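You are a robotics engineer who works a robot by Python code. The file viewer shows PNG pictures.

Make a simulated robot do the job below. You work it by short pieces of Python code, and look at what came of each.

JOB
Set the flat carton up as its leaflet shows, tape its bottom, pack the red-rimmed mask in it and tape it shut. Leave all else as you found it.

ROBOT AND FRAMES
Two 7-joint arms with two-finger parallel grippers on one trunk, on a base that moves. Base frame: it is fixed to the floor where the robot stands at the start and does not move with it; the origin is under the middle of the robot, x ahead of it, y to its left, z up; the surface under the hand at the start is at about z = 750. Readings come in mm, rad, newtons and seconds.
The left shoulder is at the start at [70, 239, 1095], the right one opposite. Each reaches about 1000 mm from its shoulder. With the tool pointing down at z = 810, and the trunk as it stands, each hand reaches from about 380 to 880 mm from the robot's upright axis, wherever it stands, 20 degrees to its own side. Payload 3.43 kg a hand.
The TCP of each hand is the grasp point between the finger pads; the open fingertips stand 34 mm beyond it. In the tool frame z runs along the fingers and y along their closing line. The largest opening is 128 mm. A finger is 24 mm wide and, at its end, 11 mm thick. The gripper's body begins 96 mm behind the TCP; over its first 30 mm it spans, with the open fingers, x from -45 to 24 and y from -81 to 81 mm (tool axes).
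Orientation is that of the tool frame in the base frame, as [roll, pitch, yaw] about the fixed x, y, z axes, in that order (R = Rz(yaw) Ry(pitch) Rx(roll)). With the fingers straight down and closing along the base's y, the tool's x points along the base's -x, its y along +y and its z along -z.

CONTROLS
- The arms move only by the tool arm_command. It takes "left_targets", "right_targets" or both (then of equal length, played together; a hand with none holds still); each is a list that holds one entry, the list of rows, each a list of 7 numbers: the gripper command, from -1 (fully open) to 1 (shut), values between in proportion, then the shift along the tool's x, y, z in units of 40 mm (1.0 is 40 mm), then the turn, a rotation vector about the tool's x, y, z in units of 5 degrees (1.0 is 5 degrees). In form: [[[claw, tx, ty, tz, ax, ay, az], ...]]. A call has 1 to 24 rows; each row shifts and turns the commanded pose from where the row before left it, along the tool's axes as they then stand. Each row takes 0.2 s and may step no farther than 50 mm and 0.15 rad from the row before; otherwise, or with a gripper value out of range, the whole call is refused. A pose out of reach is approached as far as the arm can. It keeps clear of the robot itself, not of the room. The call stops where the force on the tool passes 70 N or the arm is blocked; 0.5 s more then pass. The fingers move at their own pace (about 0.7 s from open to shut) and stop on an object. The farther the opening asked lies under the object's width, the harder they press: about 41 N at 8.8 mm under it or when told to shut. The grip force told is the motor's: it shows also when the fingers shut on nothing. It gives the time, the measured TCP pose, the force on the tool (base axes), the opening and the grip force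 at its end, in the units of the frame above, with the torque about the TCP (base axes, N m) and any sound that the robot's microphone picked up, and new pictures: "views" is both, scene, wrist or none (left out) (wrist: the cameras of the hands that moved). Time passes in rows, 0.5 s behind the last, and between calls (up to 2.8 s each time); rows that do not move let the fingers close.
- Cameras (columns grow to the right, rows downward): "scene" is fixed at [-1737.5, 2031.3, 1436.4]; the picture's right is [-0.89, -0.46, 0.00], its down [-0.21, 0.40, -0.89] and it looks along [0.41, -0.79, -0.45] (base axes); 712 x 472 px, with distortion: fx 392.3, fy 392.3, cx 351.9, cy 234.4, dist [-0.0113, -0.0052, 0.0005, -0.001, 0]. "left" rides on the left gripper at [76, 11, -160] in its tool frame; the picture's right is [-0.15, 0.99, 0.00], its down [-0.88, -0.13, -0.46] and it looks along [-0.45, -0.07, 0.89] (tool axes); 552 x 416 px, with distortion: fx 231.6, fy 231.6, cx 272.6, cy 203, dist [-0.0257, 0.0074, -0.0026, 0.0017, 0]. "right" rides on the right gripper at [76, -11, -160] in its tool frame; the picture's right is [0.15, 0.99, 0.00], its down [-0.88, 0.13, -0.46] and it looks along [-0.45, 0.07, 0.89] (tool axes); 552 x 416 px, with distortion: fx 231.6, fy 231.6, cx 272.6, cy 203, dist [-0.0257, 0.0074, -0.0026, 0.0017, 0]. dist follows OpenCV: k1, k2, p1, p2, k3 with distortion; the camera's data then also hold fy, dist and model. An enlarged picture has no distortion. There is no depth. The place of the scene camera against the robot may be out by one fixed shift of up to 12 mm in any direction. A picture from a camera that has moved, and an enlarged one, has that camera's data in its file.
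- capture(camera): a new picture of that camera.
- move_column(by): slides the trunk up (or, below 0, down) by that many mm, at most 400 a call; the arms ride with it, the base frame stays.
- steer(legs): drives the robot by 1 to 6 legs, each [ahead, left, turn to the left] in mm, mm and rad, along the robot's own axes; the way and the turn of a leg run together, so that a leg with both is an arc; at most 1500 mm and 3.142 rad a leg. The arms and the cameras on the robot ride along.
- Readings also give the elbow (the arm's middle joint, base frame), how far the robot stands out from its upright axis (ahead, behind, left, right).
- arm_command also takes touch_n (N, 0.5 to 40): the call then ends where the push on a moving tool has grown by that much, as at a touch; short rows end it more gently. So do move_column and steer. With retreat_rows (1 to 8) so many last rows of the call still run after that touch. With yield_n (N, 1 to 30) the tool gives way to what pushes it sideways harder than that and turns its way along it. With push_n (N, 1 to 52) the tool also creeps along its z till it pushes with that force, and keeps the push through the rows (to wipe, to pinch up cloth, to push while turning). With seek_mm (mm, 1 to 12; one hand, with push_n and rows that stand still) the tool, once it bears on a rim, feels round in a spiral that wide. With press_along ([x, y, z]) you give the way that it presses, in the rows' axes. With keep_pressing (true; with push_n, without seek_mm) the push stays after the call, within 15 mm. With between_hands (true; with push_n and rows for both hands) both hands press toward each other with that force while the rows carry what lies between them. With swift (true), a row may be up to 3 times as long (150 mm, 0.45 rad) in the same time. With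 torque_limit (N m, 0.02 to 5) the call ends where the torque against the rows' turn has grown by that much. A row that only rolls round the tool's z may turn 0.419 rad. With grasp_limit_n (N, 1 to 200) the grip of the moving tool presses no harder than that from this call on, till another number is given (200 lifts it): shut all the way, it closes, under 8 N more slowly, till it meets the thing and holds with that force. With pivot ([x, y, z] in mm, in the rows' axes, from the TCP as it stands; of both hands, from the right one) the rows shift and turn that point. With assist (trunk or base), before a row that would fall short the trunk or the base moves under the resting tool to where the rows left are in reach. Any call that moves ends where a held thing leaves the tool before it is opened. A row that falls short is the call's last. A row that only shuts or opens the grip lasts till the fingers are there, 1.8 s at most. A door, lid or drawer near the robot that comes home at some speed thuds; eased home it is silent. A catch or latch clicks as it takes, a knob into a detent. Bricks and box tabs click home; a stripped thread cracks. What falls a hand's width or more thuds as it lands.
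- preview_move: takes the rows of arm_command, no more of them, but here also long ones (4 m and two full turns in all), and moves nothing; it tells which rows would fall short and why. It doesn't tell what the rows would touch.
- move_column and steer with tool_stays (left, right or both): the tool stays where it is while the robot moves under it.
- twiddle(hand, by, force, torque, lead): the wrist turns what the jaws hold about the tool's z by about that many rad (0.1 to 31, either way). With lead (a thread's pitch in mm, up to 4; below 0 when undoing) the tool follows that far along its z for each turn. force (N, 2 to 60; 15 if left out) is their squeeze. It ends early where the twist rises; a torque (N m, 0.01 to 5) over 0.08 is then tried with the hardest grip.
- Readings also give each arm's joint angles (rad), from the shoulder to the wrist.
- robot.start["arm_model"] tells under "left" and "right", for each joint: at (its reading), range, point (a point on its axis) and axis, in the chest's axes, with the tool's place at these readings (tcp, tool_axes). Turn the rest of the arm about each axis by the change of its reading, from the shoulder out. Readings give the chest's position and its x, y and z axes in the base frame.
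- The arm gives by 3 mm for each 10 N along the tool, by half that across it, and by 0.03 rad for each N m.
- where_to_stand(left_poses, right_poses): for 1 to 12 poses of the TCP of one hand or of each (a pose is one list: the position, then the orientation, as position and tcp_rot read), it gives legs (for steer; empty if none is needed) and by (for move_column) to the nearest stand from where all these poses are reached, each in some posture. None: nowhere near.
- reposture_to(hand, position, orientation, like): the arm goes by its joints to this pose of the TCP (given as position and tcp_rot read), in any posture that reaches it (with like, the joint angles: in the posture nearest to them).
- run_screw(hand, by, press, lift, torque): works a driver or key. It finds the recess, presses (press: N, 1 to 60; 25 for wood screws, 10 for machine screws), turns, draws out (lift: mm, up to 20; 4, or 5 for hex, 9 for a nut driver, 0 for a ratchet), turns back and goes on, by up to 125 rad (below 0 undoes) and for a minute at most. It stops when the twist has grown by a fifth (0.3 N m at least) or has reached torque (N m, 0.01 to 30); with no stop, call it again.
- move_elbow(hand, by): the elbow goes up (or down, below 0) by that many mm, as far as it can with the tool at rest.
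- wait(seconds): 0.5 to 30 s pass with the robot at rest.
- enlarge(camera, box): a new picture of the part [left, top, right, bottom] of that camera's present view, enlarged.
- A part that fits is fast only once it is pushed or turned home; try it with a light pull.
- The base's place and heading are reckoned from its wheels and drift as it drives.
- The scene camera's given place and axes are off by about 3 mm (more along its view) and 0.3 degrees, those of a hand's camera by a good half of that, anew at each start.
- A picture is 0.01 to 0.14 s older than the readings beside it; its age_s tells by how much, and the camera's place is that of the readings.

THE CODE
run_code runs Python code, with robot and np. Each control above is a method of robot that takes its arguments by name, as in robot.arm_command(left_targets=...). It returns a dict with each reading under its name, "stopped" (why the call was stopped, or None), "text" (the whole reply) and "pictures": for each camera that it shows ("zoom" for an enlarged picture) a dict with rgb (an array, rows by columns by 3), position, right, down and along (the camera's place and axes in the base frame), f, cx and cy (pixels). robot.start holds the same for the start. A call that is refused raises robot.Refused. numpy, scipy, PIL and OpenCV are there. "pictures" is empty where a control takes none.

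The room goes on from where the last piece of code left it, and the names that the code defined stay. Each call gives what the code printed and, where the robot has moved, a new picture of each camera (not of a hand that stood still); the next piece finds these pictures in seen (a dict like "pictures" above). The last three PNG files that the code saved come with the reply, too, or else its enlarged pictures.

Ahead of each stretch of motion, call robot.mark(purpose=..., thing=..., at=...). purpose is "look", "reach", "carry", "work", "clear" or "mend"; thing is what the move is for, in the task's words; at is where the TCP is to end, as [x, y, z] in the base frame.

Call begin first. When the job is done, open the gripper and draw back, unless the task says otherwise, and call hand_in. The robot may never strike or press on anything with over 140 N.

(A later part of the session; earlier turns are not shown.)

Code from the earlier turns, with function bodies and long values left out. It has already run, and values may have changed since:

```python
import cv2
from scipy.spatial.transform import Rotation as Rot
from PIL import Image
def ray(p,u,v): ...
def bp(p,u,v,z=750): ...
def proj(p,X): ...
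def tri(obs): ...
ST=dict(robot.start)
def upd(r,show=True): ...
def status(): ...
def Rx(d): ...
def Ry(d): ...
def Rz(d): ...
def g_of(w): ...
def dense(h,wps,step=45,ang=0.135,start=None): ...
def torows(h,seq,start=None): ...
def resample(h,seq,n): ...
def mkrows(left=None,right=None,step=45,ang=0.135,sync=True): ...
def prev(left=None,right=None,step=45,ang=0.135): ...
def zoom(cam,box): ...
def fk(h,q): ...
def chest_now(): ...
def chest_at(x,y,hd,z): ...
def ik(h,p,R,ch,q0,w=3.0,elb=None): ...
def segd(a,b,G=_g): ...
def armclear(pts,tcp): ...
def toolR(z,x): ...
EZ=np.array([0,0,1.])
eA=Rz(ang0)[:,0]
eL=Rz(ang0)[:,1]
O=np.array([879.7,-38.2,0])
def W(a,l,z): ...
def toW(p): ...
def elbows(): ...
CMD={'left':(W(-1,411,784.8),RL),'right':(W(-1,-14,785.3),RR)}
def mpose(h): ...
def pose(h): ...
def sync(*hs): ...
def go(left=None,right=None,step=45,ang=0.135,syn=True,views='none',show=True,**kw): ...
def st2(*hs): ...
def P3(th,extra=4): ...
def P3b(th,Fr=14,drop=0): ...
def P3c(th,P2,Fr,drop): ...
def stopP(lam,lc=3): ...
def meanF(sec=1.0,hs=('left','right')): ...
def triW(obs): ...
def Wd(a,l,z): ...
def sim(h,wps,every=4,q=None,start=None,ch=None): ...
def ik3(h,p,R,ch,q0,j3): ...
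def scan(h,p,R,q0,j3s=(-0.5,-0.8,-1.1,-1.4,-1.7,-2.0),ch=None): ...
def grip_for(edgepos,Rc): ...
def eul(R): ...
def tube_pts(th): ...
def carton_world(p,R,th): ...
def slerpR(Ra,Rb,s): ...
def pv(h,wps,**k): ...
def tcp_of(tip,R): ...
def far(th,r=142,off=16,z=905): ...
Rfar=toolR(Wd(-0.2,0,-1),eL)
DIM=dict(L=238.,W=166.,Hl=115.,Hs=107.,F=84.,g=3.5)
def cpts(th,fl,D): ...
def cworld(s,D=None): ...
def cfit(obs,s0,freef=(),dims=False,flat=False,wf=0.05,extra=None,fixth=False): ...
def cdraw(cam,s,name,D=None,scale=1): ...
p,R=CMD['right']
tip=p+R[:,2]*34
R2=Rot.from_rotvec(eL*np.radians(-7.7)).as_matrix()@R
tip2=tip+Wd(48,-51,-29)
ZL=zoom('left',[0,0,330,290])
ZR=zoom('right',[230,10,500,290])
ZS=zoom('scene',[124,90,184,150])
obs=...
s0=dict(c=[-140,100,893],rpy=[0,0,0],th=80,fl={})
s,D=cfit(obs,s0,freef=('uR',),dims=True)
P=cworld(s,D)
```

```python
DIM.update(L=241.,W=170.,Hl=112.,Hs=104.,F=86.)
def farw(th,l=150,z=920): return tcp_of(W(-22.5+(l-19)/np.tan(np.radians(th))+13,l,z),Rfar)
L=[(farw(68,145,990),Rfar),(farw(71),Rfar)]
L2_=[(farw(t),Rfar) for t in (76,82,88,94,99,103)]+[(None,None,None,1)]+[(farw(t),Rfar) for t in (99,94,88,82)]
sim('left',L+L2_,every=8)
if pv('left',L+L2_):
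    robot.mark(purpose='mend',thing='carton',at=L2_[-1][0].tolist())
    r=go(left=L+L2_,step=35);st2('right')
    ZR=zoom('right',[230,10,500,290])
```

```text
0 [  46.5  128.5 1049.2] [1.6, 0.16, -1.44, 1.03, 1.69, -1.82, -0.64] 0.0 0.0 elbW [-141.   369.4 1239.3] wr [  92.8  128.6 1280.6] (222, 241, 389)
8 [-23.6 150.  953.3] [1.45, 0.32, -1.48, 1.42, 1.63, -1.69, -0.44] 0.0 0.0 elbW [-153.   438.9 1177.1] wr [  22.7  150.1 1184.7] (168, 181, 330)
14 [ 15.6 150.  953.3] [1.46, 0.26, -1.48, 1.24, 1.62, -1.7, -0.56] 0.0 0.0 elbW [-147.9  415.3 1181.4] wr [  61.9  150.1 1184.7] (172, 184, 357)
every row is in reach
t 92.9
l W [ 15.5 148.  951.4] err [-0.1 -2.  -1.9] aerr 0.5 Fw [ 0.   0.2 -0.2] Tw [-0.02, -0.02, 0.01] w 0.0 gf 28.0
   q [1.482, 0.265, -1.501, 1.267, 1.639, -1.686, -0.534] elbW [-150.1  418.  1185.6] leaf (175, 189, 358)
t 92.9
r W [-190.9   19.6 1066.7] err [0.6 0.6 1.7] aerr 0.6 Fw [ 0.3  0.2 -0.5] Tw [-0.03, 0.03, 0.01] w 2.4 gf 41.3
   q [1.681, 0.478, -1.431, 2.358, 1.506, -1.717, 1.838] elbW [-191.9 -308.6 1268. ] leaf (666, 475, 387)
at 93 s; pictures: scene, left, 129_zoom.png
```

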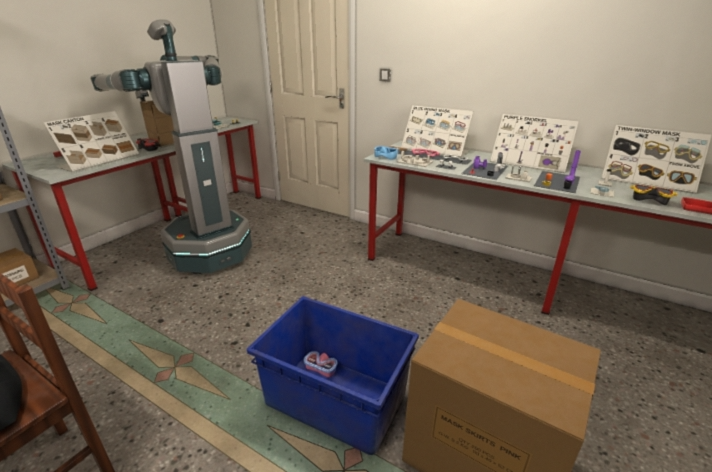

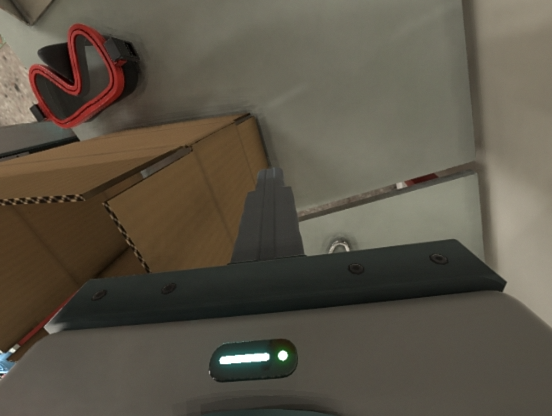

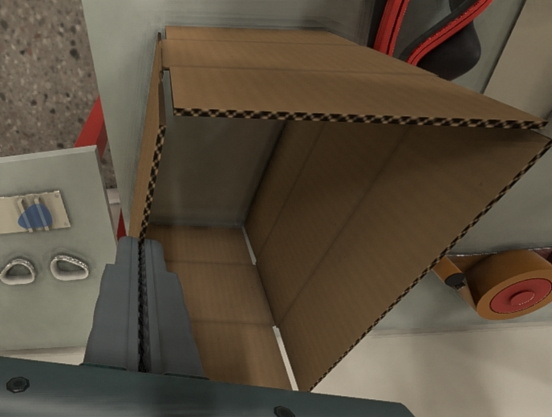

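```python
L9=seen['left']
obs=[(ZR,'tuRN',163,126),(ZR,'tuNR',175,112),(ZR,'tuNL',546,125),(ZR,'tdRN',160,33),(ZR,'tdNR',167,27),(ZR,'wuLF',275,326),(ZR,'wdLF',255,264),(ZR,'tdLF',244,227),(L9,'tuLF',83,198),(L9,'tuFL',105,204),(L9,'wuLF',190,149),(L9,'tdLF',252,115)]
s,D=cfit(obs,dict(c=[-140,100,893],rpy=[0,0,0],th=90,fl={}),freef=('uR',),flat=2)
P=cworld(s,D);print({k:toW(P[k]) for k in('tuRN','tuRF','tuLN','tuLF','wuNR','wuNL','wuFR','wuFL')})
```

```text
c [-155.9  104.9  894.3] rpy [-0.3  0.5  0.2] th 96.9 {'uR': -0.9} 
res [('tuRN', 1.6), ('tuNR', 0.4), ('tuNL', 0.6), ('tdRN', 0.7), ('tdNR', 3.1), ('wuLF', 3.3), ('wdLF', 1.0), ('tdLF', 2.1), ('tuLF', 2.9), ('tuFL', 0.8), ('wuLF', 0.6), ('tdLF', 1.1)]
{'tuRN': array([-261.1,   19.6, 1037.7]), 'tuRF': array([ -27.1,   20.3, 1035.7]), 'tuLN': array([-282.1,  189.7, 1037. ]), 'tuLF': array([ -48.1,  190.4, 1034.9]), 'wuNR': array([-265.4,   20.5,  947.7]), 'wuNL': array([-286.4,  189.2,  947. ]), 'wuFR': array([-24.4,  21.2, 945.6]), 'wuFL': array([-45.4, 189.9, 944.9])}
at 93 s; pictures: none, as the robot has not moved
```

```python
p,R=CMD['right']
robot.mark(purpose='mend',thing='carton',at=(p-20*eA).tolist())
r=go(right=[(p-20*eA,R,None,3),(None,None,None,1),(None,None,g_of(24),3)])
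Rn=toolR(Wd(np.tan(np.radians(12)),0,-1),-eA);Rf=toolR(Wd(-np.tan(np.radians(12)),0,-1),eL)
def ftip(hinge,inw,phi,lam,half,r1=76):
    f=np.radians(phi);u=np.radians(phi+lam)
    rt=r1-half*np.sin(u) if phi+lam<90 else r1-2*half+half*np.sin(u)
    d=2+half*abs(np.cos(u))
    return hinge+inw*(rt*np.sin(f)-d*np.cos(f))+EZ*(rt*np.cos(f)+d*np.sin(f))
hN=W(-286,105,946);hF=W(-45,105,946)
p,R=CMD['right']
Rr=[(p+24*EZ,R,None,2),(tcp_of(W(-270,70,1058),Rn),Rn,None,2),(tcp_of(W(-312,105,1052),Rn),Rn,1.0,2),(tcp_of(ftip(hN,eA,-9,12,12),Rn),Rn,1.0,2)]
L=[(tcp_of(ftip(hF,-eA,-9,12,11),Rf),Rf)]
fold=lambda phis:([(tcp_of(ftip(hF,-eA,f,12,11),Rf),Rf) for f in phis],[(tcp_of(ftip(hN,eA,f,12,12),Rn),Rn) for f in phis])
fl,fr=fold([0,30,60,90,120,135])
ok=prev(left=L*4+fl,right=[w[:3] for w in Rr]+fr)
if 'short' not in ok['text']:
    robot.mark(purpose='reach',thing='short flaps of the carton',at=Rr[-1][0].tolist())
    r=go(left=L,right=Rr)
```

```text
t 94.5
r W [-210.9   19.7 1066.7] err [0.6 0.7 1.7] aerr 0.4 Fw [0.9 0.1 0.9] Tw [-0.01, -0.01, -0.02] w 24.2 gf 0.0
   q [1.688, 0.466, -1.426, 2.414, 1.524, -1.726, 1.909] elbW [-190.1 -305.9 1272.3] leaf (666, 477, 385)
every row is in reach
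t 97.4
l W [ -14.   102.7 1050. ] err [-0.6 -2.3 -1.7] aerr 0.6 Fw [-0.2  0.7  0.2] Tw [-0.02, -0.02, 0.02] w 0.0 gf 28.4
   q [1.588, 0.199, -1.428, 1.311, 1.735, -1.798, -0.396] elbW [-144.2  391.5 1235.7] leaf (219, 237, 370)
r W [-320.1  105.7 1053.8] err [-1.4  0.7  2.3] aerr 0.3 Fw [ 0.2 -0.2 -0.4] Tw [0.02, 0.01, -0.01] w 0.1 gf 30.0
   q [1.726, 0.108, -1.461, 2.478, 1.62, -1.676, 2.349] elbW [-156.1 -154.4 1295.2] leaf (610, 425, 307)
at 97 s; pictures: scene, right, left
```

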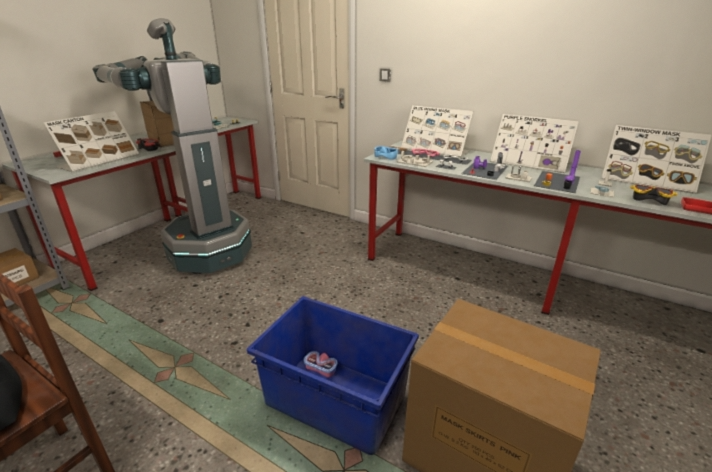

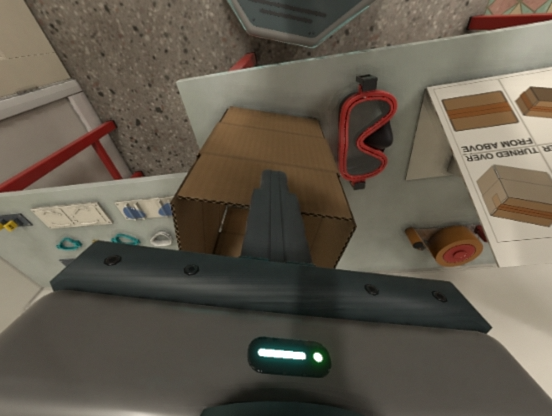

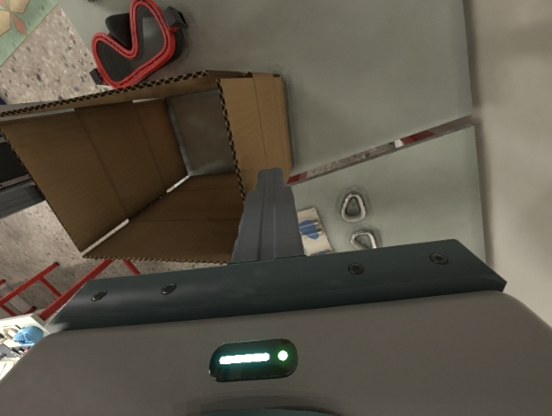

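```python
La=seen['left'];Ra=seen['right']
obs=[(La,'tuLF',208,71),(La,'tuFL',219,78),(La,'tuRN',84,258),(La,'tuNR',82,252),(La,'tdLF',280,73),(La,'tdRN',190,177),(La,'wuRN',129,219),(La,'wdRN',167,191),(Ra,'tuNR',176,196),(Ra,'tuNL',353,219),(Ra,'tuRN',172,202),(Ra,'tuLN',355,226),(Ra,'tdNR',229,107),(Ra,'tdNL',320,119)]
s,D=cfit(obs,dict(c=[-165,105,893],rpy=[0,0,0],th=90,fl={}),freef=('uR',),flat=2)
P=cworld(s,D);print({k:toW(P[k]) for k in('tuRN','tuRF','tuLN','tuLF','wuNR','wuNL','wuFR','wuFL')})
```

```text
c [-168.   106.9  893.4] rpy [0.2 0.2 1. ] th 89.0 {'uR': -1.3} 
res [('tuLF', 0.8), ('tuFL', 1.5), ('tuRN', 0.9), ('tuNR', 1.2), ('tdLF', 1.0), ('tdRN', 4.6), ('wuRN', 3.9), ('wdRN', 2.4), ('tuNR', 2.5), ('tuNL', 0.9), ('tuRN', 0.4), ('tuLN', 0.6), ('tdNR', 5.1), ('tdNL', 3.7)]
{'tuRN': array([-284.4,   17.5, 1035.5]), 'tuRF': array([ -50.4,   21.7, 1034.7]), 'tuLN': array([-284.5,  189.5, 1036. ]), 'tuLF': array([ -50.5,  193.6, 1035.2]), 'wuNR': array([-288.2,   19.6,  945.6]), 'wuNL': array([-288.3,  189.6,  946. ]), 'wuFR': array([-47.3,  23.9, 944.7]), 'wuFL': array([-47.3, 193.9, 945.2])}
at 97 s; pictures: none, as the robot has not moved
```

```python
hN=W(-288,105,945.5);hF=W(-47.3,109,945.5)
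fl,fr=fold([-3,4,12,22,32,42,52,62,72,82])
robot.mark(purpose='work',thing='short flaps of the carton',at=fr[-1][0].tolist())
r=go(left=fl,right=fr)
if not r['bad'] and max(np.linalg.norm(ST[h+'_contact_force']) for h in('left','right'))<6:
    fl,fr=fold(range(86,139,4))
    r=go(left=fl,right=fr,touch_n=5)
Z=zoom('scene',[124,90,184,150])
```

```text
t 99.9
l W [-104.   106.4  989.2] err [ 0.2 -2.6 -1.3] aerr 0.8 Fw [1.6 0.2 2.5] Tw [0.07, -0.14, -0.01] w 0.0 gf 28.6
   q [1.548, 0.3, -1.529, 1.686, 1.747, -1.639, -0.145] elbW [-150.6  431.2 1212.9] leaf (197, 214, 322)
r W [-231.9  105.2  991.3] err [0.2 0.2 0.8] aerr 0.1 Fw [-0.2  0.7  2.8] Tw [-0.02, -0.04, 0.0] w 0.1 gf 30.2
   q [1.606, 0.23, -1.585, 2.307, 1.405, -1.644, 2.051] elbW [-158.1 -207.6 1234.4] leaf (625, 367, 290)
t 103.2
l W [-90.8 105.9 940.7] err [-2.2 -3.1 -1.6] aerr 0.4 Fw [-3.9 -0.3  0.4] Tw [0.01, 0.15, -0.01] w 0.0 gf 28.2
   q [1.478, 0.29, -1.562, 1.621, 1.682, -1.602, -0.208] elbW [-151.9  430.2 1182.8] leaf (173, 186, 332)
r W [-244.4  104.5  945.5] err [ 2.7 -0.5  1.6] aerr 0.2 Fw [ 3.  -0.5  3.1] Tw [-0.01, -0.09, -0.03] w 0.1 gf 30.2
   q [1.524, 0.216, -1.665, 2.334, 1.283, -1.637, 2.098] elbW [-156.2 -202.8 1195.8] leaf (614, 346, 285)
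at 103 s; pictures: scene, right, left, 137_zoom.png
```

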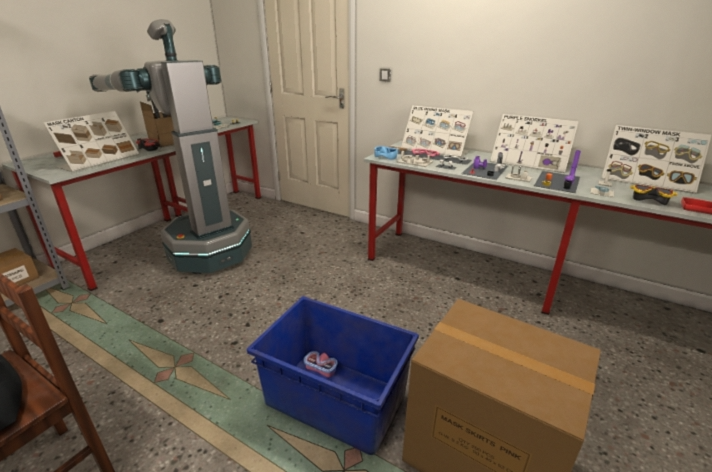

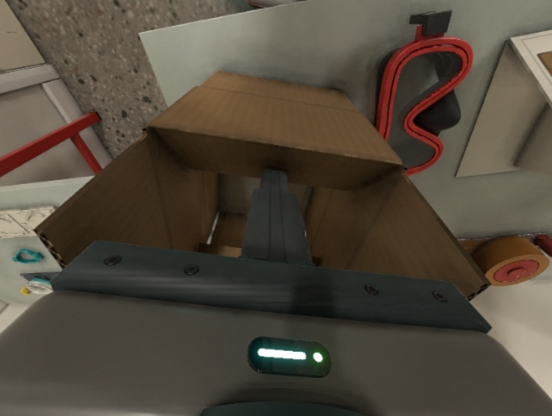

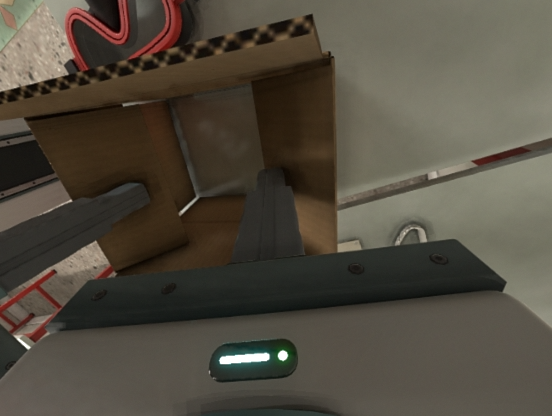

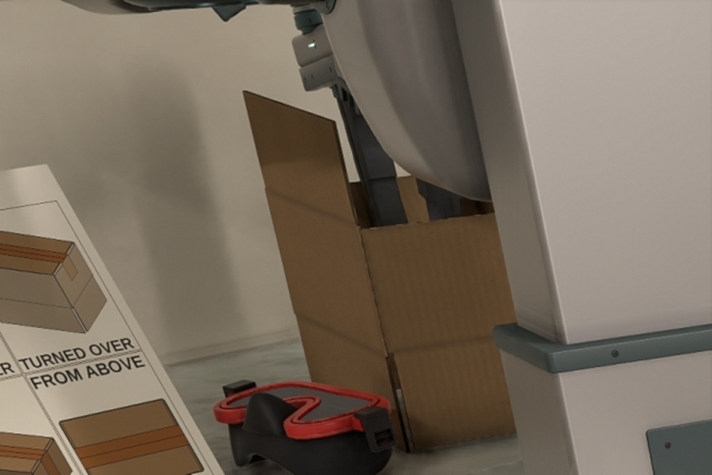

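```python
fl,fr=fold([140,142,144,146,148])
r=go(left=fl,right=fr,touch_n=3)
fl,fr=fold([130,112,95,78])
RlongR=toolR(Wd(0,0.45,-1),-eA);RlongL=toolR(Wd(0,-0.45,-1),eL)
L=fl+[(tcp_of(W(-100,115,1062),Rf),Rf,None,2)];Rr=fr+[(tcp_of(W(-232,100,1062),Rn),Rn,None,2)]
robot.mark(purpose='clear',thing='short flaps of the carton',at=Rr[-1][0].tolist())
r=go(left=L,right=Rr,step=60)
Z=zoom('scene',[124,90,184,150])
```

```text
t 104.8
l W [-83.  106.9 933.8] err [-1.7 -2.1 -2.5] aerr 0.4 Fw [-4.1  1.2 -0.2] Tw [0.0, 0.13, -0.02] w 0.0 gf 28.1
   q [1.47, 0.283, -1.566, 1.592, 1.674, -1.599, -0.232] elbW [-149.4  427.2 1178.9] leaf (170, 182, 335)
r W [-252.1  104.7  940.9] err [ 1.9 -0.3  2.7] aerr 0.0 Fw [ 2.4 -0.5  2.6] Tw [0.02, -0.1, -0.03] w 0.1 gf 29.9
   q [1.513, 0.208, -1.676, 2.347, 1.267, -1.642, 2.122] elbW [-157.9 -197.9 1192.6] leaf (611, 345, 283)
Traceback (most recent call last):
  File "code62", line 8, in <module>
    r=go(left=L,right=Rr,step=60)
  File "code23", line 18, in go
    r=robot.arm_command(**a,**kw); upd(r,False)
Refused: row 5 steps farther than a row can; nothing moved
at 105 s; pictures: scene, right, left
```

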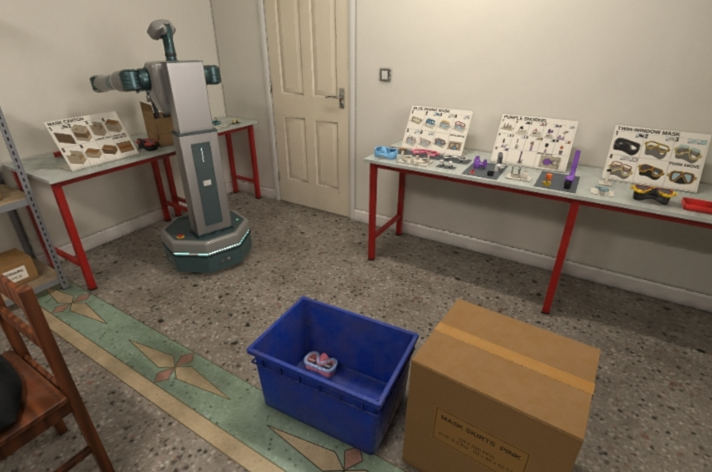

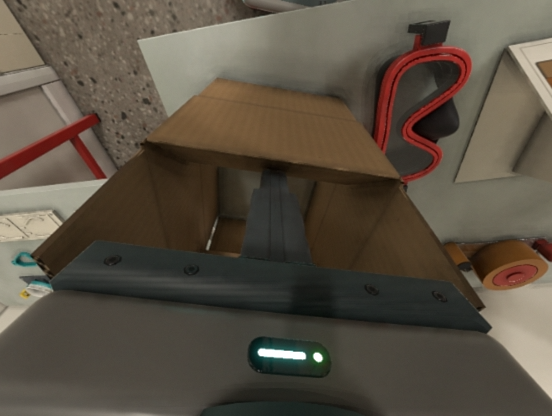

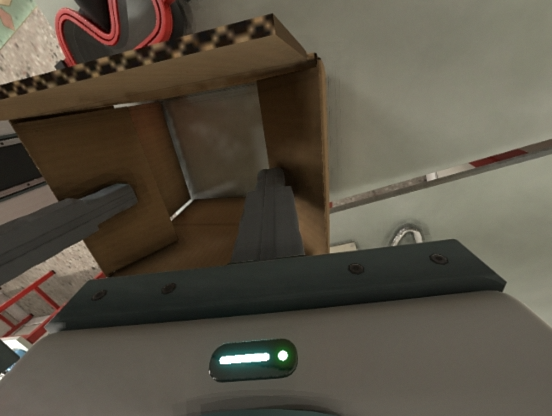

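```python
robot.mark(purpose='clear',thing='short flaps of the carton',at=Rr[-1][0].tolist())
r=go(left=L,right=Rr,step=40)
Z=zoom('scene',[124,90,184,150])
```

```text
t 106.8
l W [ -95.   112.  1093.7] err [-2.1 -3.  -1.6] aerr 0.5 Fw [-0.1  0.1  0.1] Tw [0.0, -0.01, -0.01] w 0.0 gf 28.5
   q [1.679, 0.293, -1.442, 1.62, 1.881, -1.763, -0.166] elbW [-150.3  433.3 1270.6] leaf (243, 268, 328)
r W [-237.9   99.8 1096. ] err [ 1.2 -0.2  0.7] aerr 0.4 Fw [-1.1 -0.6  0. ] Tw [-0.01, 0.02, 0.0] w 0.1 gf 30.1
   q [1.761, 0.241, -1.403, 2.286, 1.665, -1.702, 2.028] elbW [-171.  -210.9 1309.9] leaf (642, 438, 312)
at 107 s; pictures: scene, right, left, 143_zoom.png
```

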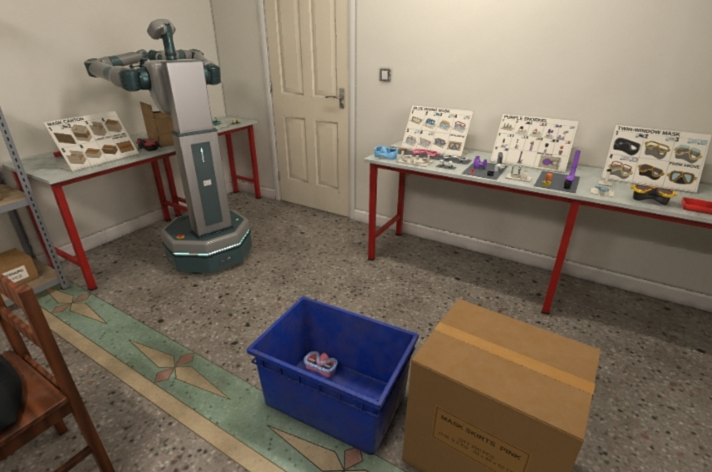

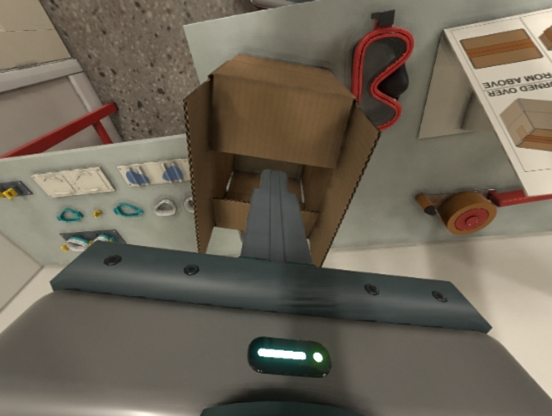

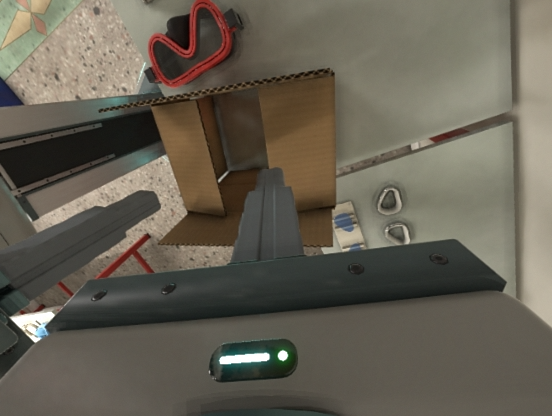

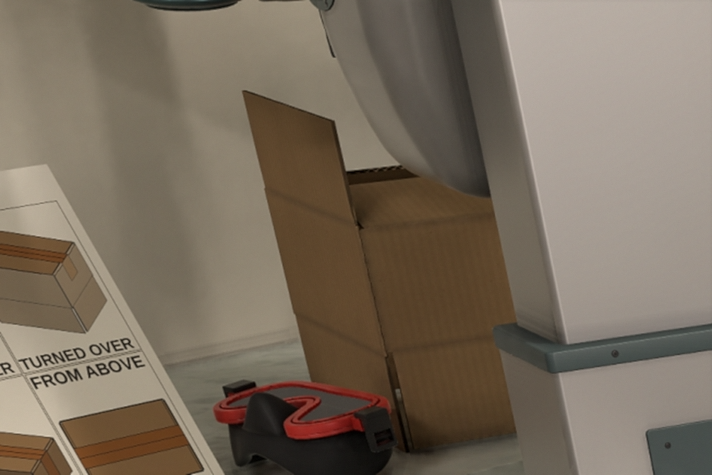

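```python
ZS=Z;ZL=zoom('left',[90,50,350,260]);ZR=zoom('right',[165,45,400,275])
```

```text
at 107 s; pictures: 145_zoom.png, 146_zoom.png
```

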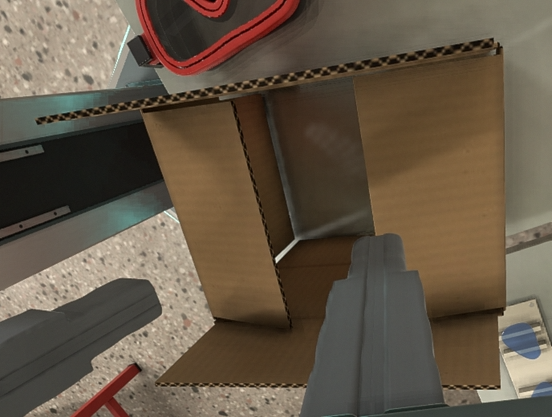

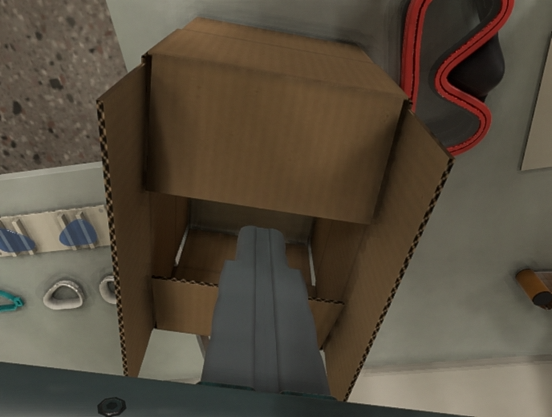

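```python
obs=[(ZL,'tuLF',493,43),(ZL,'tuLN',37,122),(ZL,'tuRN',156,383),(ZL,'tuRF',499,386),(ZL,'tuNL',233,101),(ZL,'tuNR',290,328),(ZL,'tuFL',356,79),(ZL,'huRN',216,320),(ZL,'huRF',500,311),(ZL,'huLF',500,48),(ZL,'tdRN',299,240),
(ZR,'tuRN',99,101),(ZR,'tuLN',452,157),(ZR,'tuNR',145,190),(ZR,'tuNL',374,223),(ZR,'tuFR',152,277),(ZR,'tuFL',343,303),(ZR,'huRN',144,60),(ZR,'huLN',409,103),(ZR,'tdNR',197,17),
(ZS,'tuLF',243,91),(ZS,'tuLN',335,121),(ZS,'wuLN',358,227),(ZS,'wdLN',387,355),(ZS,'tdLN',403,449)]
s,D=cfit(obs,dict(c=[-168,107,893],rpy=[0,0,0],th=90,fl={'uN':85,'uF':85}),freef=('uR','uL','uN','uF','dL','dR'),flat=0.5,wf=0.02)
P=cworld(s,D);print({k:toW(P[k]) for k in('tuRN','tuRF','tuLN','tuLF','wuRN','wuLN','wuRF','wuLF','tuNL','tuFL')})
```

```text
c [-166.4  104.8  890.4] rpy [-0.5  0.3  0.2] th 89.4 {'uN': 71.5, 'uF': 71.8, 'uR': -1.4, 'uL': -0.6, 'dL': -6.3, 'dR': 0.1} 
res [('tuLF', 1.6), ('tuLN', 2.2), ('tuRN', 0.1), ('tuRF', 1.7), ('tuNL', 1.0), ('tuNR', 0.7), ('tuFL', 1.9), ('huRN', 1.5), ('huRF', 1.4), ('huLF', 3.7), ('tdRN', 0.1), ('tuRN', 1.3), ('tuLN', 0.7), ('tuNR', 1.0), ('tuNL', 2.4), ('tuFR', 0.7), ('tuFL', 1.1), ('huRN', 1.8), ('huLN', 1.5), ('tdNR', 0.7), ('tuLF', 2.2), ('tuLN', 1.9), ('wuLN', 2.8), ('wdLN', 2.3), ('tdLN', 0.4)]
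{'tuRN': array([-283.1,   18.4, 1033.7]), 'tuRF': array([ -49.1,   19.4, 1032.4]), 'tuLN': array([-282.1,  191.4, 1032.3]), 'tuLF': array([ -48.1,  192.4, 1031. ]), 'wuRN': array([-287.1,   19.8,  947.8]), 'wuLN': array([-286.1,  189.8,  946.4]), 'wuRF': array([-46.1,  20.7, 946.4]), 'wuLF': array([-45.1, 190.7, 945. ]), 'tuNL': array([-204.5,  186. ,  969.2]), 'tuFL': array([-126.7,  187.9,  968.3])}
at 107 s; pictures: none, as the robot has not moved
```

```python
Rh=toolR(-EZ,-eL)
lamL=35
RlL=toolR(Wd(0,-np.tan(np.radians(lamL)),-1),eL)
hL=W(-186,190.5,946);hR=W(-85,20.5,946.5)
Rr=[(tcp_of(W(-166,68,1010),Rh),Rh,g_of(100)),(tcp_of(W(-166,68,940),Rh),Rh,g_of(100),3)]
Rr=[(tcp_of(W(-200,75,1062),Rh),slerpR(Rn,Rh,0.55),g_of(100))]+Rr
L=[(tcp_of(W(-140,215,1062),RlL),slerpR(Rf,RlL,0.7)),(tcp_of(ftip(hL,-eL,-10,lamL,12),RlL),RlL,None,2)]
foldL=lambda phis:[(tcp_of(ftip(hL,-eL,f,lamL,12,78),RlL),RlL) for f in phis]
sim('left',L+foldL([30,60,90]),every=6);sim('right',Rr,every=9)
ok=prev(left=[w[:2] for w in L]+[L[-1][:2]]+foldL([30,60,90]),right=[w[:3] for w in Rr])
if 'short' not in ok['text']:
    robot.mark(purpose='work',thing='short flaps of the carton',at=Rr[-1][0].tolist())
    r=go(left=L,right=Rr)
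```

```text
0 [-104.7  144.9 1093.9] [1.65, 0.43, -1.39, 1.75, 1.87, -1.69, -0.19] 0.0 0.0 elbW [-166.2  485.3 1258.1] wr [ -64.  170. 1325.] (233, 256, 295)
6 [-186.   208.8 1038.5] [1.34, 0.92, -1.24, 2.29, 1.68, -1.17, -0.22] 0.0 0.0 elbW [-284.8  661.  1167. ] wr [-186.   344.1 1231.8] (152, 152, 175)
9 [-186.   146.2  982.7] [1.26, 0.76, -1.33, 2.27, 1.47, -1.12, -0.09] 0.0 0.0 elbW [-246.4  610.8 1128.3] wr [-186.   281.5 1176. ] (119, 120, 194)
0 [-233.5   96.4 1095.4] [1.74, 0.27, -1.4, 2.27, 1.65, -1.7, 1.86] 0.0 0.0 elbW [-168.4 -224.7 1298.4] wr [-279.4   93.5 1326.8] (645, 439, 315)
9 [-183.    71.5 1070. ] [1.61, 0.37, -1.37, 2.1, 1.67, -1.72, 0.5] 0.0 0.0 elbW [-173.4 -267.5 1243.8] wr [-193.    64.4 1305.7] (653, 445, 337)
15 [-166.   68.  974.] [1.46, 0.37, -1.47, 2.04, 1.5, -1.67, 0.07] 0.0 0.0 elbW [-175.4 -268.7 1178.9] wr [-165.9   67.9 1210. ] (646, 390, 338)
every row is in reach
t 111.2
l W [-188.1  231.9 1039.8] err [-2.1 -3.1 -1.7] aerr 0.3 Fw [0.2 0.3 0.3] Tw [-0.01, 0.02, -0.03] w 0.0 gf 28.1
   q [1.33, 0.979, -1.225, 2.311, 1.709, -1.169, -0.255] elbW [-305.1  682.6 1170.1] leaf (153, 153, 157)
r W [-166.1   68.2  975.6] err [-0.1  0.2  1.6] aerr 0.7 Fw [-0.1  1.4  2.8] Tw [0.03, 0.0, 0.0] w 99.6 gf 0.1
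   q [1.457, 0.374, -1.457, 2.051, 1.517, -1.688, 0.073] elbW [-175.1 -270.4 1176.7] leaf (645, 391, 337)
at 111 s; pictures: scene, right, left
```

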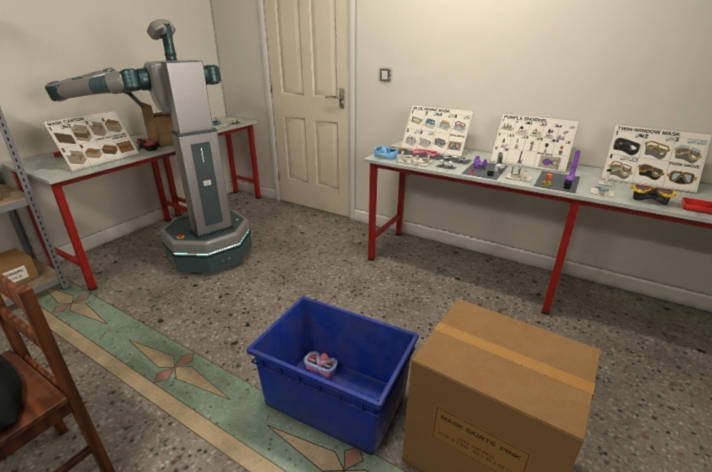

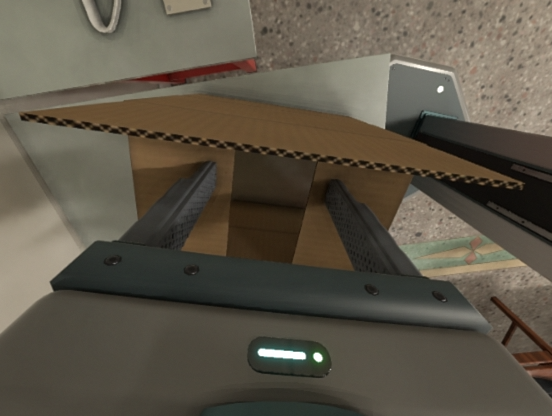

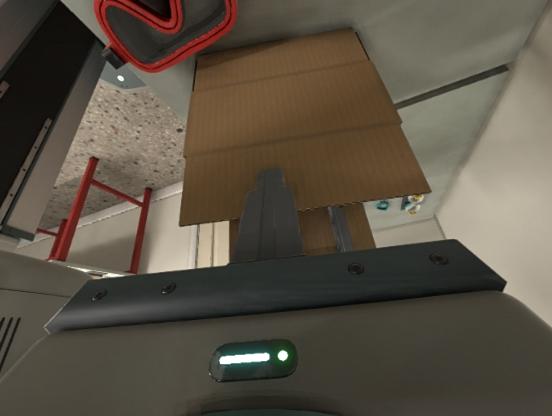

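```python
fl=foldL([-3,5,14,24,34,44,54,64,73,80])
robot.mark(purpose='work',thing='long flap of the carton',at=foldL([90])[0][0].tolist())
r=go(left=fl);st2('right')
if not r['bad'] and np.linalg.norm(ST['left_contact_force'])<6:
    r=go(left=[(CMD['left'][0]-22*EZ,RlL)],step=1.5,touch_n=5);st2('right')
Z=zoom('scene',[124,90,184,150])
```

```text
t 113.8
l W [-186.4  144.9  991.5] err [-0.4 -2.5 -0.6] aerr 0.4 Fw [0.1 2.6 3.6] Tw [-0.04, -0.01, 0.02] w 0.0 gf 28.3
   q [1.29, 0.756, -1.33, 2.288, 1.466, -1.124, -0.052] elbW [-241.   609.8 1135.7] leaf (125, 127, 201)
t 113.8
r W [-166.2   67.7  975.3] err [-0.2 -0.3  1.3] aerr 0.8 Fw [ 1.  -1.8  2.1] Tw [-0.05, -0.03, -0.04] w 99.7 gf 0.0
   q [1.461, 0.374, -1.457, 2.053, 1.518, -1.689, 0.075] elbW [-175.1 -270.4 1176.7] leaf (645, 392, 338)
t 117.2
l W [-186.3  143.3  968.8] err [-0.3 -4.  -1.3] aerr 0.4 Fw [-1.1  3.1  1.8] Tw [0.03, 0.01, 0.0] w 0.0 gf 28.1
   q [1.248, 0.754, -1.351, 2.279, 1.419, -1.107, -0.066] elbW [-245.7  608.4 1120. ] leaf (112, 113, 189)
t 117.2
r W [-166.2   67.7  975.2] err [-0.2 -0.3  1.2] aerr 0.7 Fw [ 0.2 -1.   0.9] Tw [-0.06, -0.04, -0.01] w 99.7 gf 0.0
   q [1.461, 0.374, -1.457, 2.053, 1.518, -1.689, 0.075] elbW [-175.1 -270.4 1176.7] leaf (645, 392, 338)
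at 117 s; pictures: scene, left, 152_zoom.png
```

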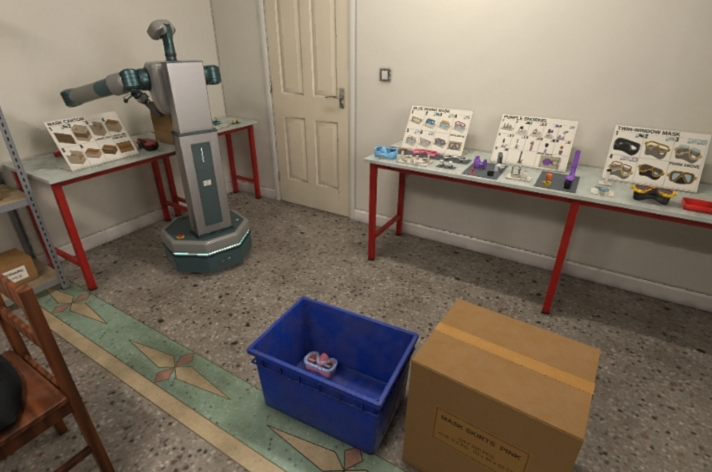

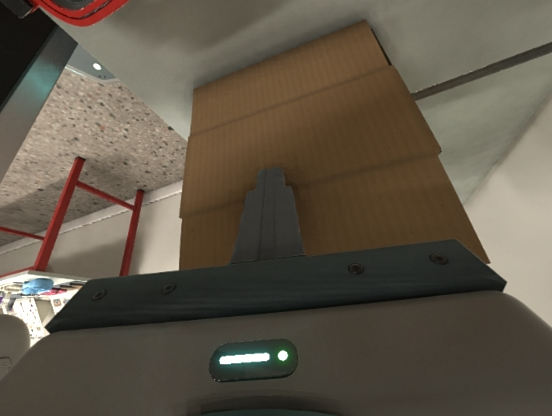

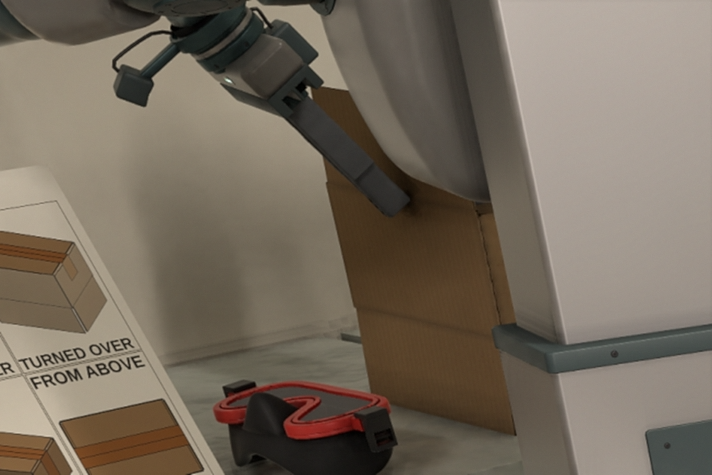

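```python
ZS=Z;Lb=seen['left']
Rb=robot.capture(camera='right')['pictures']['right']
Image.fromarray(cv2.resize(Rb['rgb'],None,fx=1.5,fy=1.5,interpolation=cv2.INTER_CUBIC)).save('r.png')
obs=[(Lb,'tdLN',193,92),(Lb,'tdLF',365,19),(Lb,'wdLN',189,136),(Lb,'wdLF',393,66),(Lb,'wuLN',179,217),(Lb,'wuLF',442,153),(ZS,'tuLF',313,88),(ZS,'wuLF',326,182),(ZS,'wdLF',353,307),(ZS,'wdLN',497,345),(ZS,'tdLN',514,434)]
s,D=cfit(obs,dict(c=[-166,30,893],rpy=[5,0,0],th=90,fl={'uN':90,'uF':90}),freef=('uL','dL'),wf=0.02,fixth=True)
P=cworld(s,D);print({k:toW(P[k]) for k in('tuLN','tuLF','wuRN','wuLN','wuRF','wuLF','tdLN','tdLF','tdRN','tdRF')})
cdraw(Rb,s,'b.png',scale=1.5)
```

```text
c [-152.1   35.6  891.9] rpy [ 0.1  0.3 12. ] th 90.0 {'uN': 90.0, 'uF': 90.0, 'uL': 2.2, 'dL': -2.0} 
res [('tdLN', 3.9), ('tdLF', 1.1), ('wdLN', 1.1), ('wdLF', 1.2), ('wuLN', 0.8), ('wuLF', 2.2), ('tuLF', 3.1), ('wuLF', 1.8), ('wdLF', 2.3), ('wdLN', 4.8), ('tdLN', 2.2)]
{'tuLN': array([-282.7,   91.1, 1034.7]), 'tuLF': array([ -53.8,  139.8, 1033.3]), 'wuRN': array([-251.9,  -72.7,  948.5]), 'wuLN': array([-287.3,   93.6,  948.8]), 'wuRF': array([-16.2, -22.5, 947. ]), 'wuLF': array([-51.6, 143.8, 947.4]), 'tdLN': array([-285.7,   97.4,  750.8]), 'tdLF': array([-56.9, 146.2, 749.4]), 'tdRN': array([-249.7,  -71.8,  750.4]), 'tdRF': array([-20.8, -23.1, 749.1])}
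at 117 s; pictures: r.png, b.png
```

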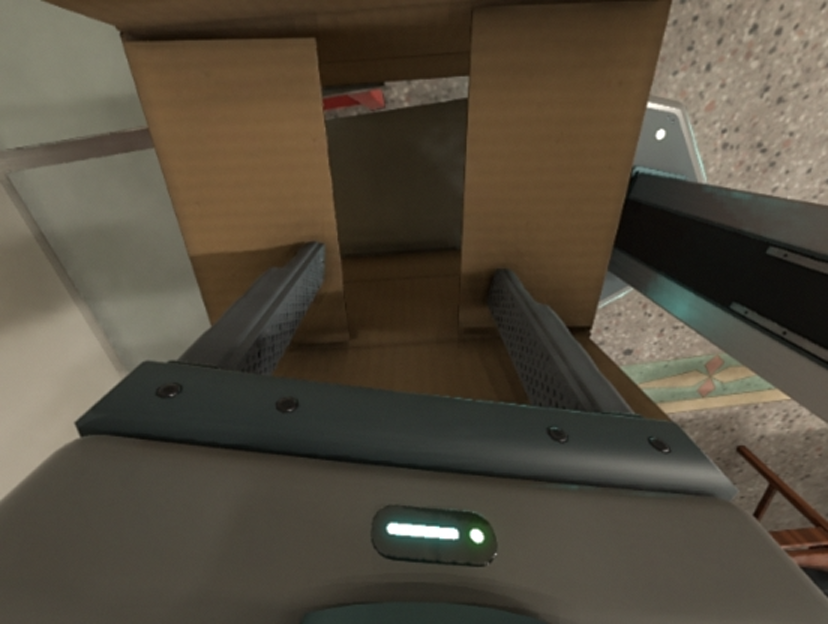

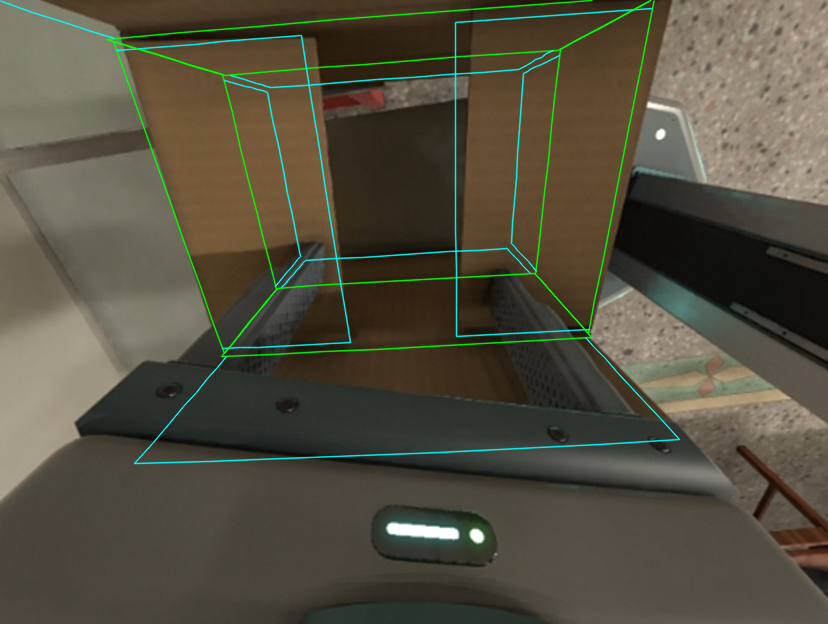

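```python
def gunR(al,s=eA): 
    u=np.cos(np.radians(al))*s+np.sin(np.radians(al))*EZ; return toolR(np.cross(s,EZ),u)
GO=np.array([-196.,-26,9])   # roller centre in the tool frame (first guess)
Rgp=toolR(-EZ,[0,1,0]);print(Rgp[:,1])
def gunpose(roller,al,s=eA): R=gunR(al,s); return (np.array(roller)-R@GO,R)
def tapepath(ac,lc,zt):
    n,f=ac-122.5-12.5,ac+122.5+12.5
    return [gunpose(W(n,lc,zt-45),92),gunpose(W(n,lc,zt+12),88),gunpose(W(ac,lc,zt+12),65),gunpose(W(f,lc,zt+12),45),gunpose(W(f,lc,zt-45),45),gunpose(W(f,lc,zt-45),60)]
gp=np.array([1040,645,787.])
for dz,zt in((90,950),(0,865)):
    ch=(chest_now()[0]+[0,0,dz],chest_now()[1])
    q,e,pts=ik3('left',gp,Rgp,ch,[1.2,1.1,-1.7,1.3,1.5,-1.0,-1.0],-1.75)
    tp=tapepath(-130,110,zt)
    print(dz,zt);sim('left',[(gp+[0,0,120],Rgp),(np.array([1000,430,1080]),slerpR(Rgp,tp[0][1],0.5)),(tp[0][0]+Wd(60,0,130),tp[0][1])]+tp,every=4,q=q,start=(gp,Rgp),ch=ch)
```

```text
[1. 0. 0.]
90 950
0 [-89.1 696.1 827. ] [1.2, 1.17, -1.74, 1.33, 1.55, -1.04, -1.01] 0.0 0.0 elbW [-380.   722.9 1233.3] wr [ -89.1  696.1 1063. ] (222, 157, 221)
4 [-82.2 656.9 938.5] [1.39, 1.15, -1.7, 1.37, 1.65, -1.43, -0.8] 0.0 0.0 elbW [-360.2  717.9 1269.1] wr [ -40.4  669.3 1170.4] (254, 228, 226)
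8 [ -68.5  578.6 1001.4] [1.45, 0.94, -1.68, 1.12, 1.94, -1.79, -0.46] 0.0 0.0 elbW [-287.8  667.1 1273.7] wr [  41.3  635.3 1202.5] (258, 255, 207)
12 [ -54.7  500.3 1064.3] [1.46, 0.8, -1.66, 0.9, 2.28, -2.0, -0.02] 0.0 0.0 elbW [-245.2  623.8 1270.7] wr [  87.7  617.  1211.9] (257, 259, 202)
16 [-102.2  382.  1120.9] [1.48, 0.93, -1.71, 1.33, 2.73, -1.69, 0.61] 0.0 0.0 elbW [-283.8  664.2 1279.3] wr [  29.1  558.5 1206.5] (263, 260, 166)
20 [-170.   250.5 1175.4] [1.28, 1.07, -1.46, 1.89, 2.86, -1.06, 1.15] 0.0 0.0 elbW [-336.4  700.  1245.4] wr [ -90.8  470.6 1207.1] (229, 219, 204)
24 [-237.8  119.  1230. ] [1.27, 1.01, -1.49, 2.42, 2.86, -0.14, 1.58] 0.0 0.0 elbW [-316.3  683.9 1235.5] wr [-237.9  355.  1229.9] (219, 214, 218)
28 [-297.8  119.  1100. ] [0.8, 1.0, -1.43, 2.42, 2.71, -0.15, 1.31] 0.0 0.0 elbW [-373.2  683.2 1131.5] wr [-297.9  355.  1099.9] (127, 115, 117)
32 [-198.8  119.  1155.5] [1.06, 0.95, -1.42, 2.24, 2.86, -0.28, 1.64] 0.0 0.0 elbW [-320.2  669.8 1179.4] wr [-198.8  355.  1155.5] (163, 142, 149)
36 [ -31.5  119.  1144.3] [1.12, 0.74, -1.33, 1.68, 2.86, -0.65, 2.01] 0.0 0.0 elbW [-258.   605.1 1168.9] wr [ -31.6  355.  1144.2] (155, 155, 240)
40 [ 125.2  119.  1119. ] [1.2, 0.41, -1.29, 0.88, 2.86, -1.11, 2.22] 0.0 0.0 elbW [-185.7  478.  1170.4] wr [ 125.1  355.  1118.9] (166, 166, 372)
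44 [  80.5  119.  1087.7] [1.09, 0.49, -1.24, 1.11, 2.8, -0.99, 1.96] 0.0 0.0 elbW [-214.   513.7 1137.4] wr [  80.4  355.  1087.7] (130, 130, 321)
0 865
0 [-89.1 696.1 827. ] [1.37, 1.26, -1.73, 1.47, 1.54, -1.21, -0.97] 0.0 0.0 elbW [-402.9  739.1 1181.5] wr [ -89.1  696.1 1063. ] (178, 127, 221)
4 [-82.2 656.9 938.5] [1.55, 1.19, -1.67, 1.43, 1.68, -1.61, -0.77] 0.0 0.0 elbW [-371.3  725.9 1211.7] wr [ -40.4  669.3 1170.4] (199, 187, 226)
8 [ -68.5  578.6 1001.4] [1.6, 0.97, -1.67, 1.16, 1.98, -1.92, -0.38] 0.0 0.0 elbW [-294.   674.4 1223.2] wr [  41.3  635.3 1202.5] (206, 207, 207)
12 [ -54.7  500.3 1064.3] [1.75, 0.8, -2.01, 0.95, 2.53, -2.01, -0.02] 0.0 0.0 elbW [-246.6  624.6 1262.3] wr [  87.7  617.  1211.9] (238, 250, 202)
16 [-102.2  382.  1097.7] [1.71, 0.94, -1.91, 1.37, 2.86, -1.69, 0.63] 0.0 0.0 elbW [-285.2  665.5 1247.6] wr [  29.1  558.5 1183.3] (228, 230, 152)
20 [-170.   250.5 1121.3] [1.31, 1.08, -1.41, 1.91, 2.86, -1.07, 1.24] 0.0 0.0 elbW [-337.1  702.1 1164.8] wr [ -90.8  470.6 1153. ] (149, 146, 161)
24 [-237.8  119.  1145. ] [1.28, 1.01, -1.49, 2.42, 2.86, -0.14, 1.59] 0.0 0.0 elbW [-315.5  684.2 1149.4] wr [-237.9  355.  1144.9] (133, 130, 136)
28 [-297.8  119.  1015. ] [0.81, 1.0, -1.43, 2.43, 2.71, -0.15, 1.32] 0.0 0.0 elbW [-371.2  683.8 1044.8] wr [-297.9  355.  1014.9] (60, 60, 72)
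32 [-198.8  119.  1070.5] [1.07, 0.95, -1.42, 2.24, 2.86, -0.28, 1.66] 0.0 0.0 elbW [-319.2  670.3 1092.8] wr [-198.8  355.  1070.5] (76, 58, 77)
36 [ -31.5  119.  1059.3] [1.13, 0.75, -1.33, 1.69, 2.86, -0.64, 2.02] 0.0 0.0 elbW [-257.3  605.9 1081.8] wr [ -31.6  355.  1059.2] (72, 73, 208)
40 [ 125.2  119.  1034. ] [1.2, 0.41, -1.29, 0.89, 2.86, -1.1, 2.23] 0.0 0.0 elbW [-185.4  479.7 1082.8] wr [ 125.1  355.  1033.9] (83, 93, 358)
44 [  80.5  119.  1002.7] [1.09, 0.5, -1.24, 1.11, 2.8, -0.99, 1.97] 0.0 0.0 elbW [-213.6  515.3 1049.8] wr [  80.4  355.  1002.7] (49, 59, 314)
at 117 s; pictures: none, as the robot has not moved
```

```python
def side(c,yaw,sg,dist,z,lam,da=0):
    """TCP pose with the fingertip centre 'dist' from the carton's middle on side sg (+1 left), leaning outward by lam"""
    Y=Rz(yaw);out=sg*(Y@eL);R=toolR(-EZ-np.tan(np.radians(lam))*out,out)
    return tcp_of(W(c[0],c[1],z)+out*dist+da*(Y@eA),R),R
c0=(-152,35.6)
cont=87+12*np.cos(np.radians(20))
L=[(*side(c0,6,1,cont+14,935,28,-10),g_of(40)),(*side(c0,12,1,cont+9,915,20),g_of(80),3)]
p,R=CMD['right']
Rr=[(p+Wd(0,-15,118),R,g_of(100)),(*side(c0,12,-1,cont+10,1056,20),g_of(80)),(*side(c0,12,-1,cont+10,915,20),g_of(80))]
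c1=(-130,110)
Lc=[side(c1,0,1,cont-3,922,20)];Rc=[side(c1,0,-1,cont-3,922,20)]
sim('left',L+Lc,every=9);sim('right',Rr+Rc,every=20)
ok=prev(left=[w[:3] for w in L]+Lc*2,right=Rr+Rc)
if 'short' not in ok['text']:
    robot.mark(purpose='mend',thing='carton',at=Rr[-1][0].tolist())
    r=go(left=L,right=Rr,step=40)
```

```text
0 [-180.7  154.7  967.6] [1.27, 0.76, -1.36, 2.27, 1.42, -1.16, -0.02] 0.0 0.0 elbW [-243.2  608.8 1128.1] wr [-186.8  277.9 1168.8] (119, 121, 190)
6 [-130.   216.9  953.9] [1.34, 0.78, -1.4, 2.1, 1.52, -1.32, -0.25] 0.0 0.0 elbW [-243.2  615.2 1149.4] wr [-130.   297.6 1175.7] (139, 141, 181)
0 [-166.    63.  1013.3] [1.51, 0.38, -1.41, 2.05, 1.59, -1.72, 0.07] 0.0 0.0 elbW [-173.9 -271.5 1199.8] wr [-165.9   62.9 1249.3] (649, 415, 344)
12 [-130.     3.1  953.9] [1.23, 0.68, -1.25, 2.06, 1.48, -1.45, -0.27] 0.0 0.0 elbW [-250.4 -387.  1111. ] wr [-129.9  -77.7 1175.7] (668, 514, 410)
every row is in reach
t 121.0
l W [-176.8  148.   943.4] err [-0.1 -3.9 -3.5] aerr 0.6 Fw [-0.5 -0.7  0.1] Tw [-0.04, -0.0, -0.01] w 80.1 gf 0.0
   q [1.33, 0.627, -1.435, 2.267, 1.307, -1.356, 0.286] elbW [-207.8  561.9 1131.6] leaf (129, 134, 219)
r W [-127.7  -80.6  949.6] err [-0.7  1.   2.7] aerr 0.3 Fw [ 0.3 -0.3 -0.6] Tw [0.0, -0.04, 0.0] w 79.6 gf 0.0
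   q [1.286, 0.862, -1.311, 2.016, 1.642, -1.417, -0.684] elbW [-293.8 -440.8 1137.5] leaf (667, 596, 491)
at 121 s; pictures: scene, right, left
```

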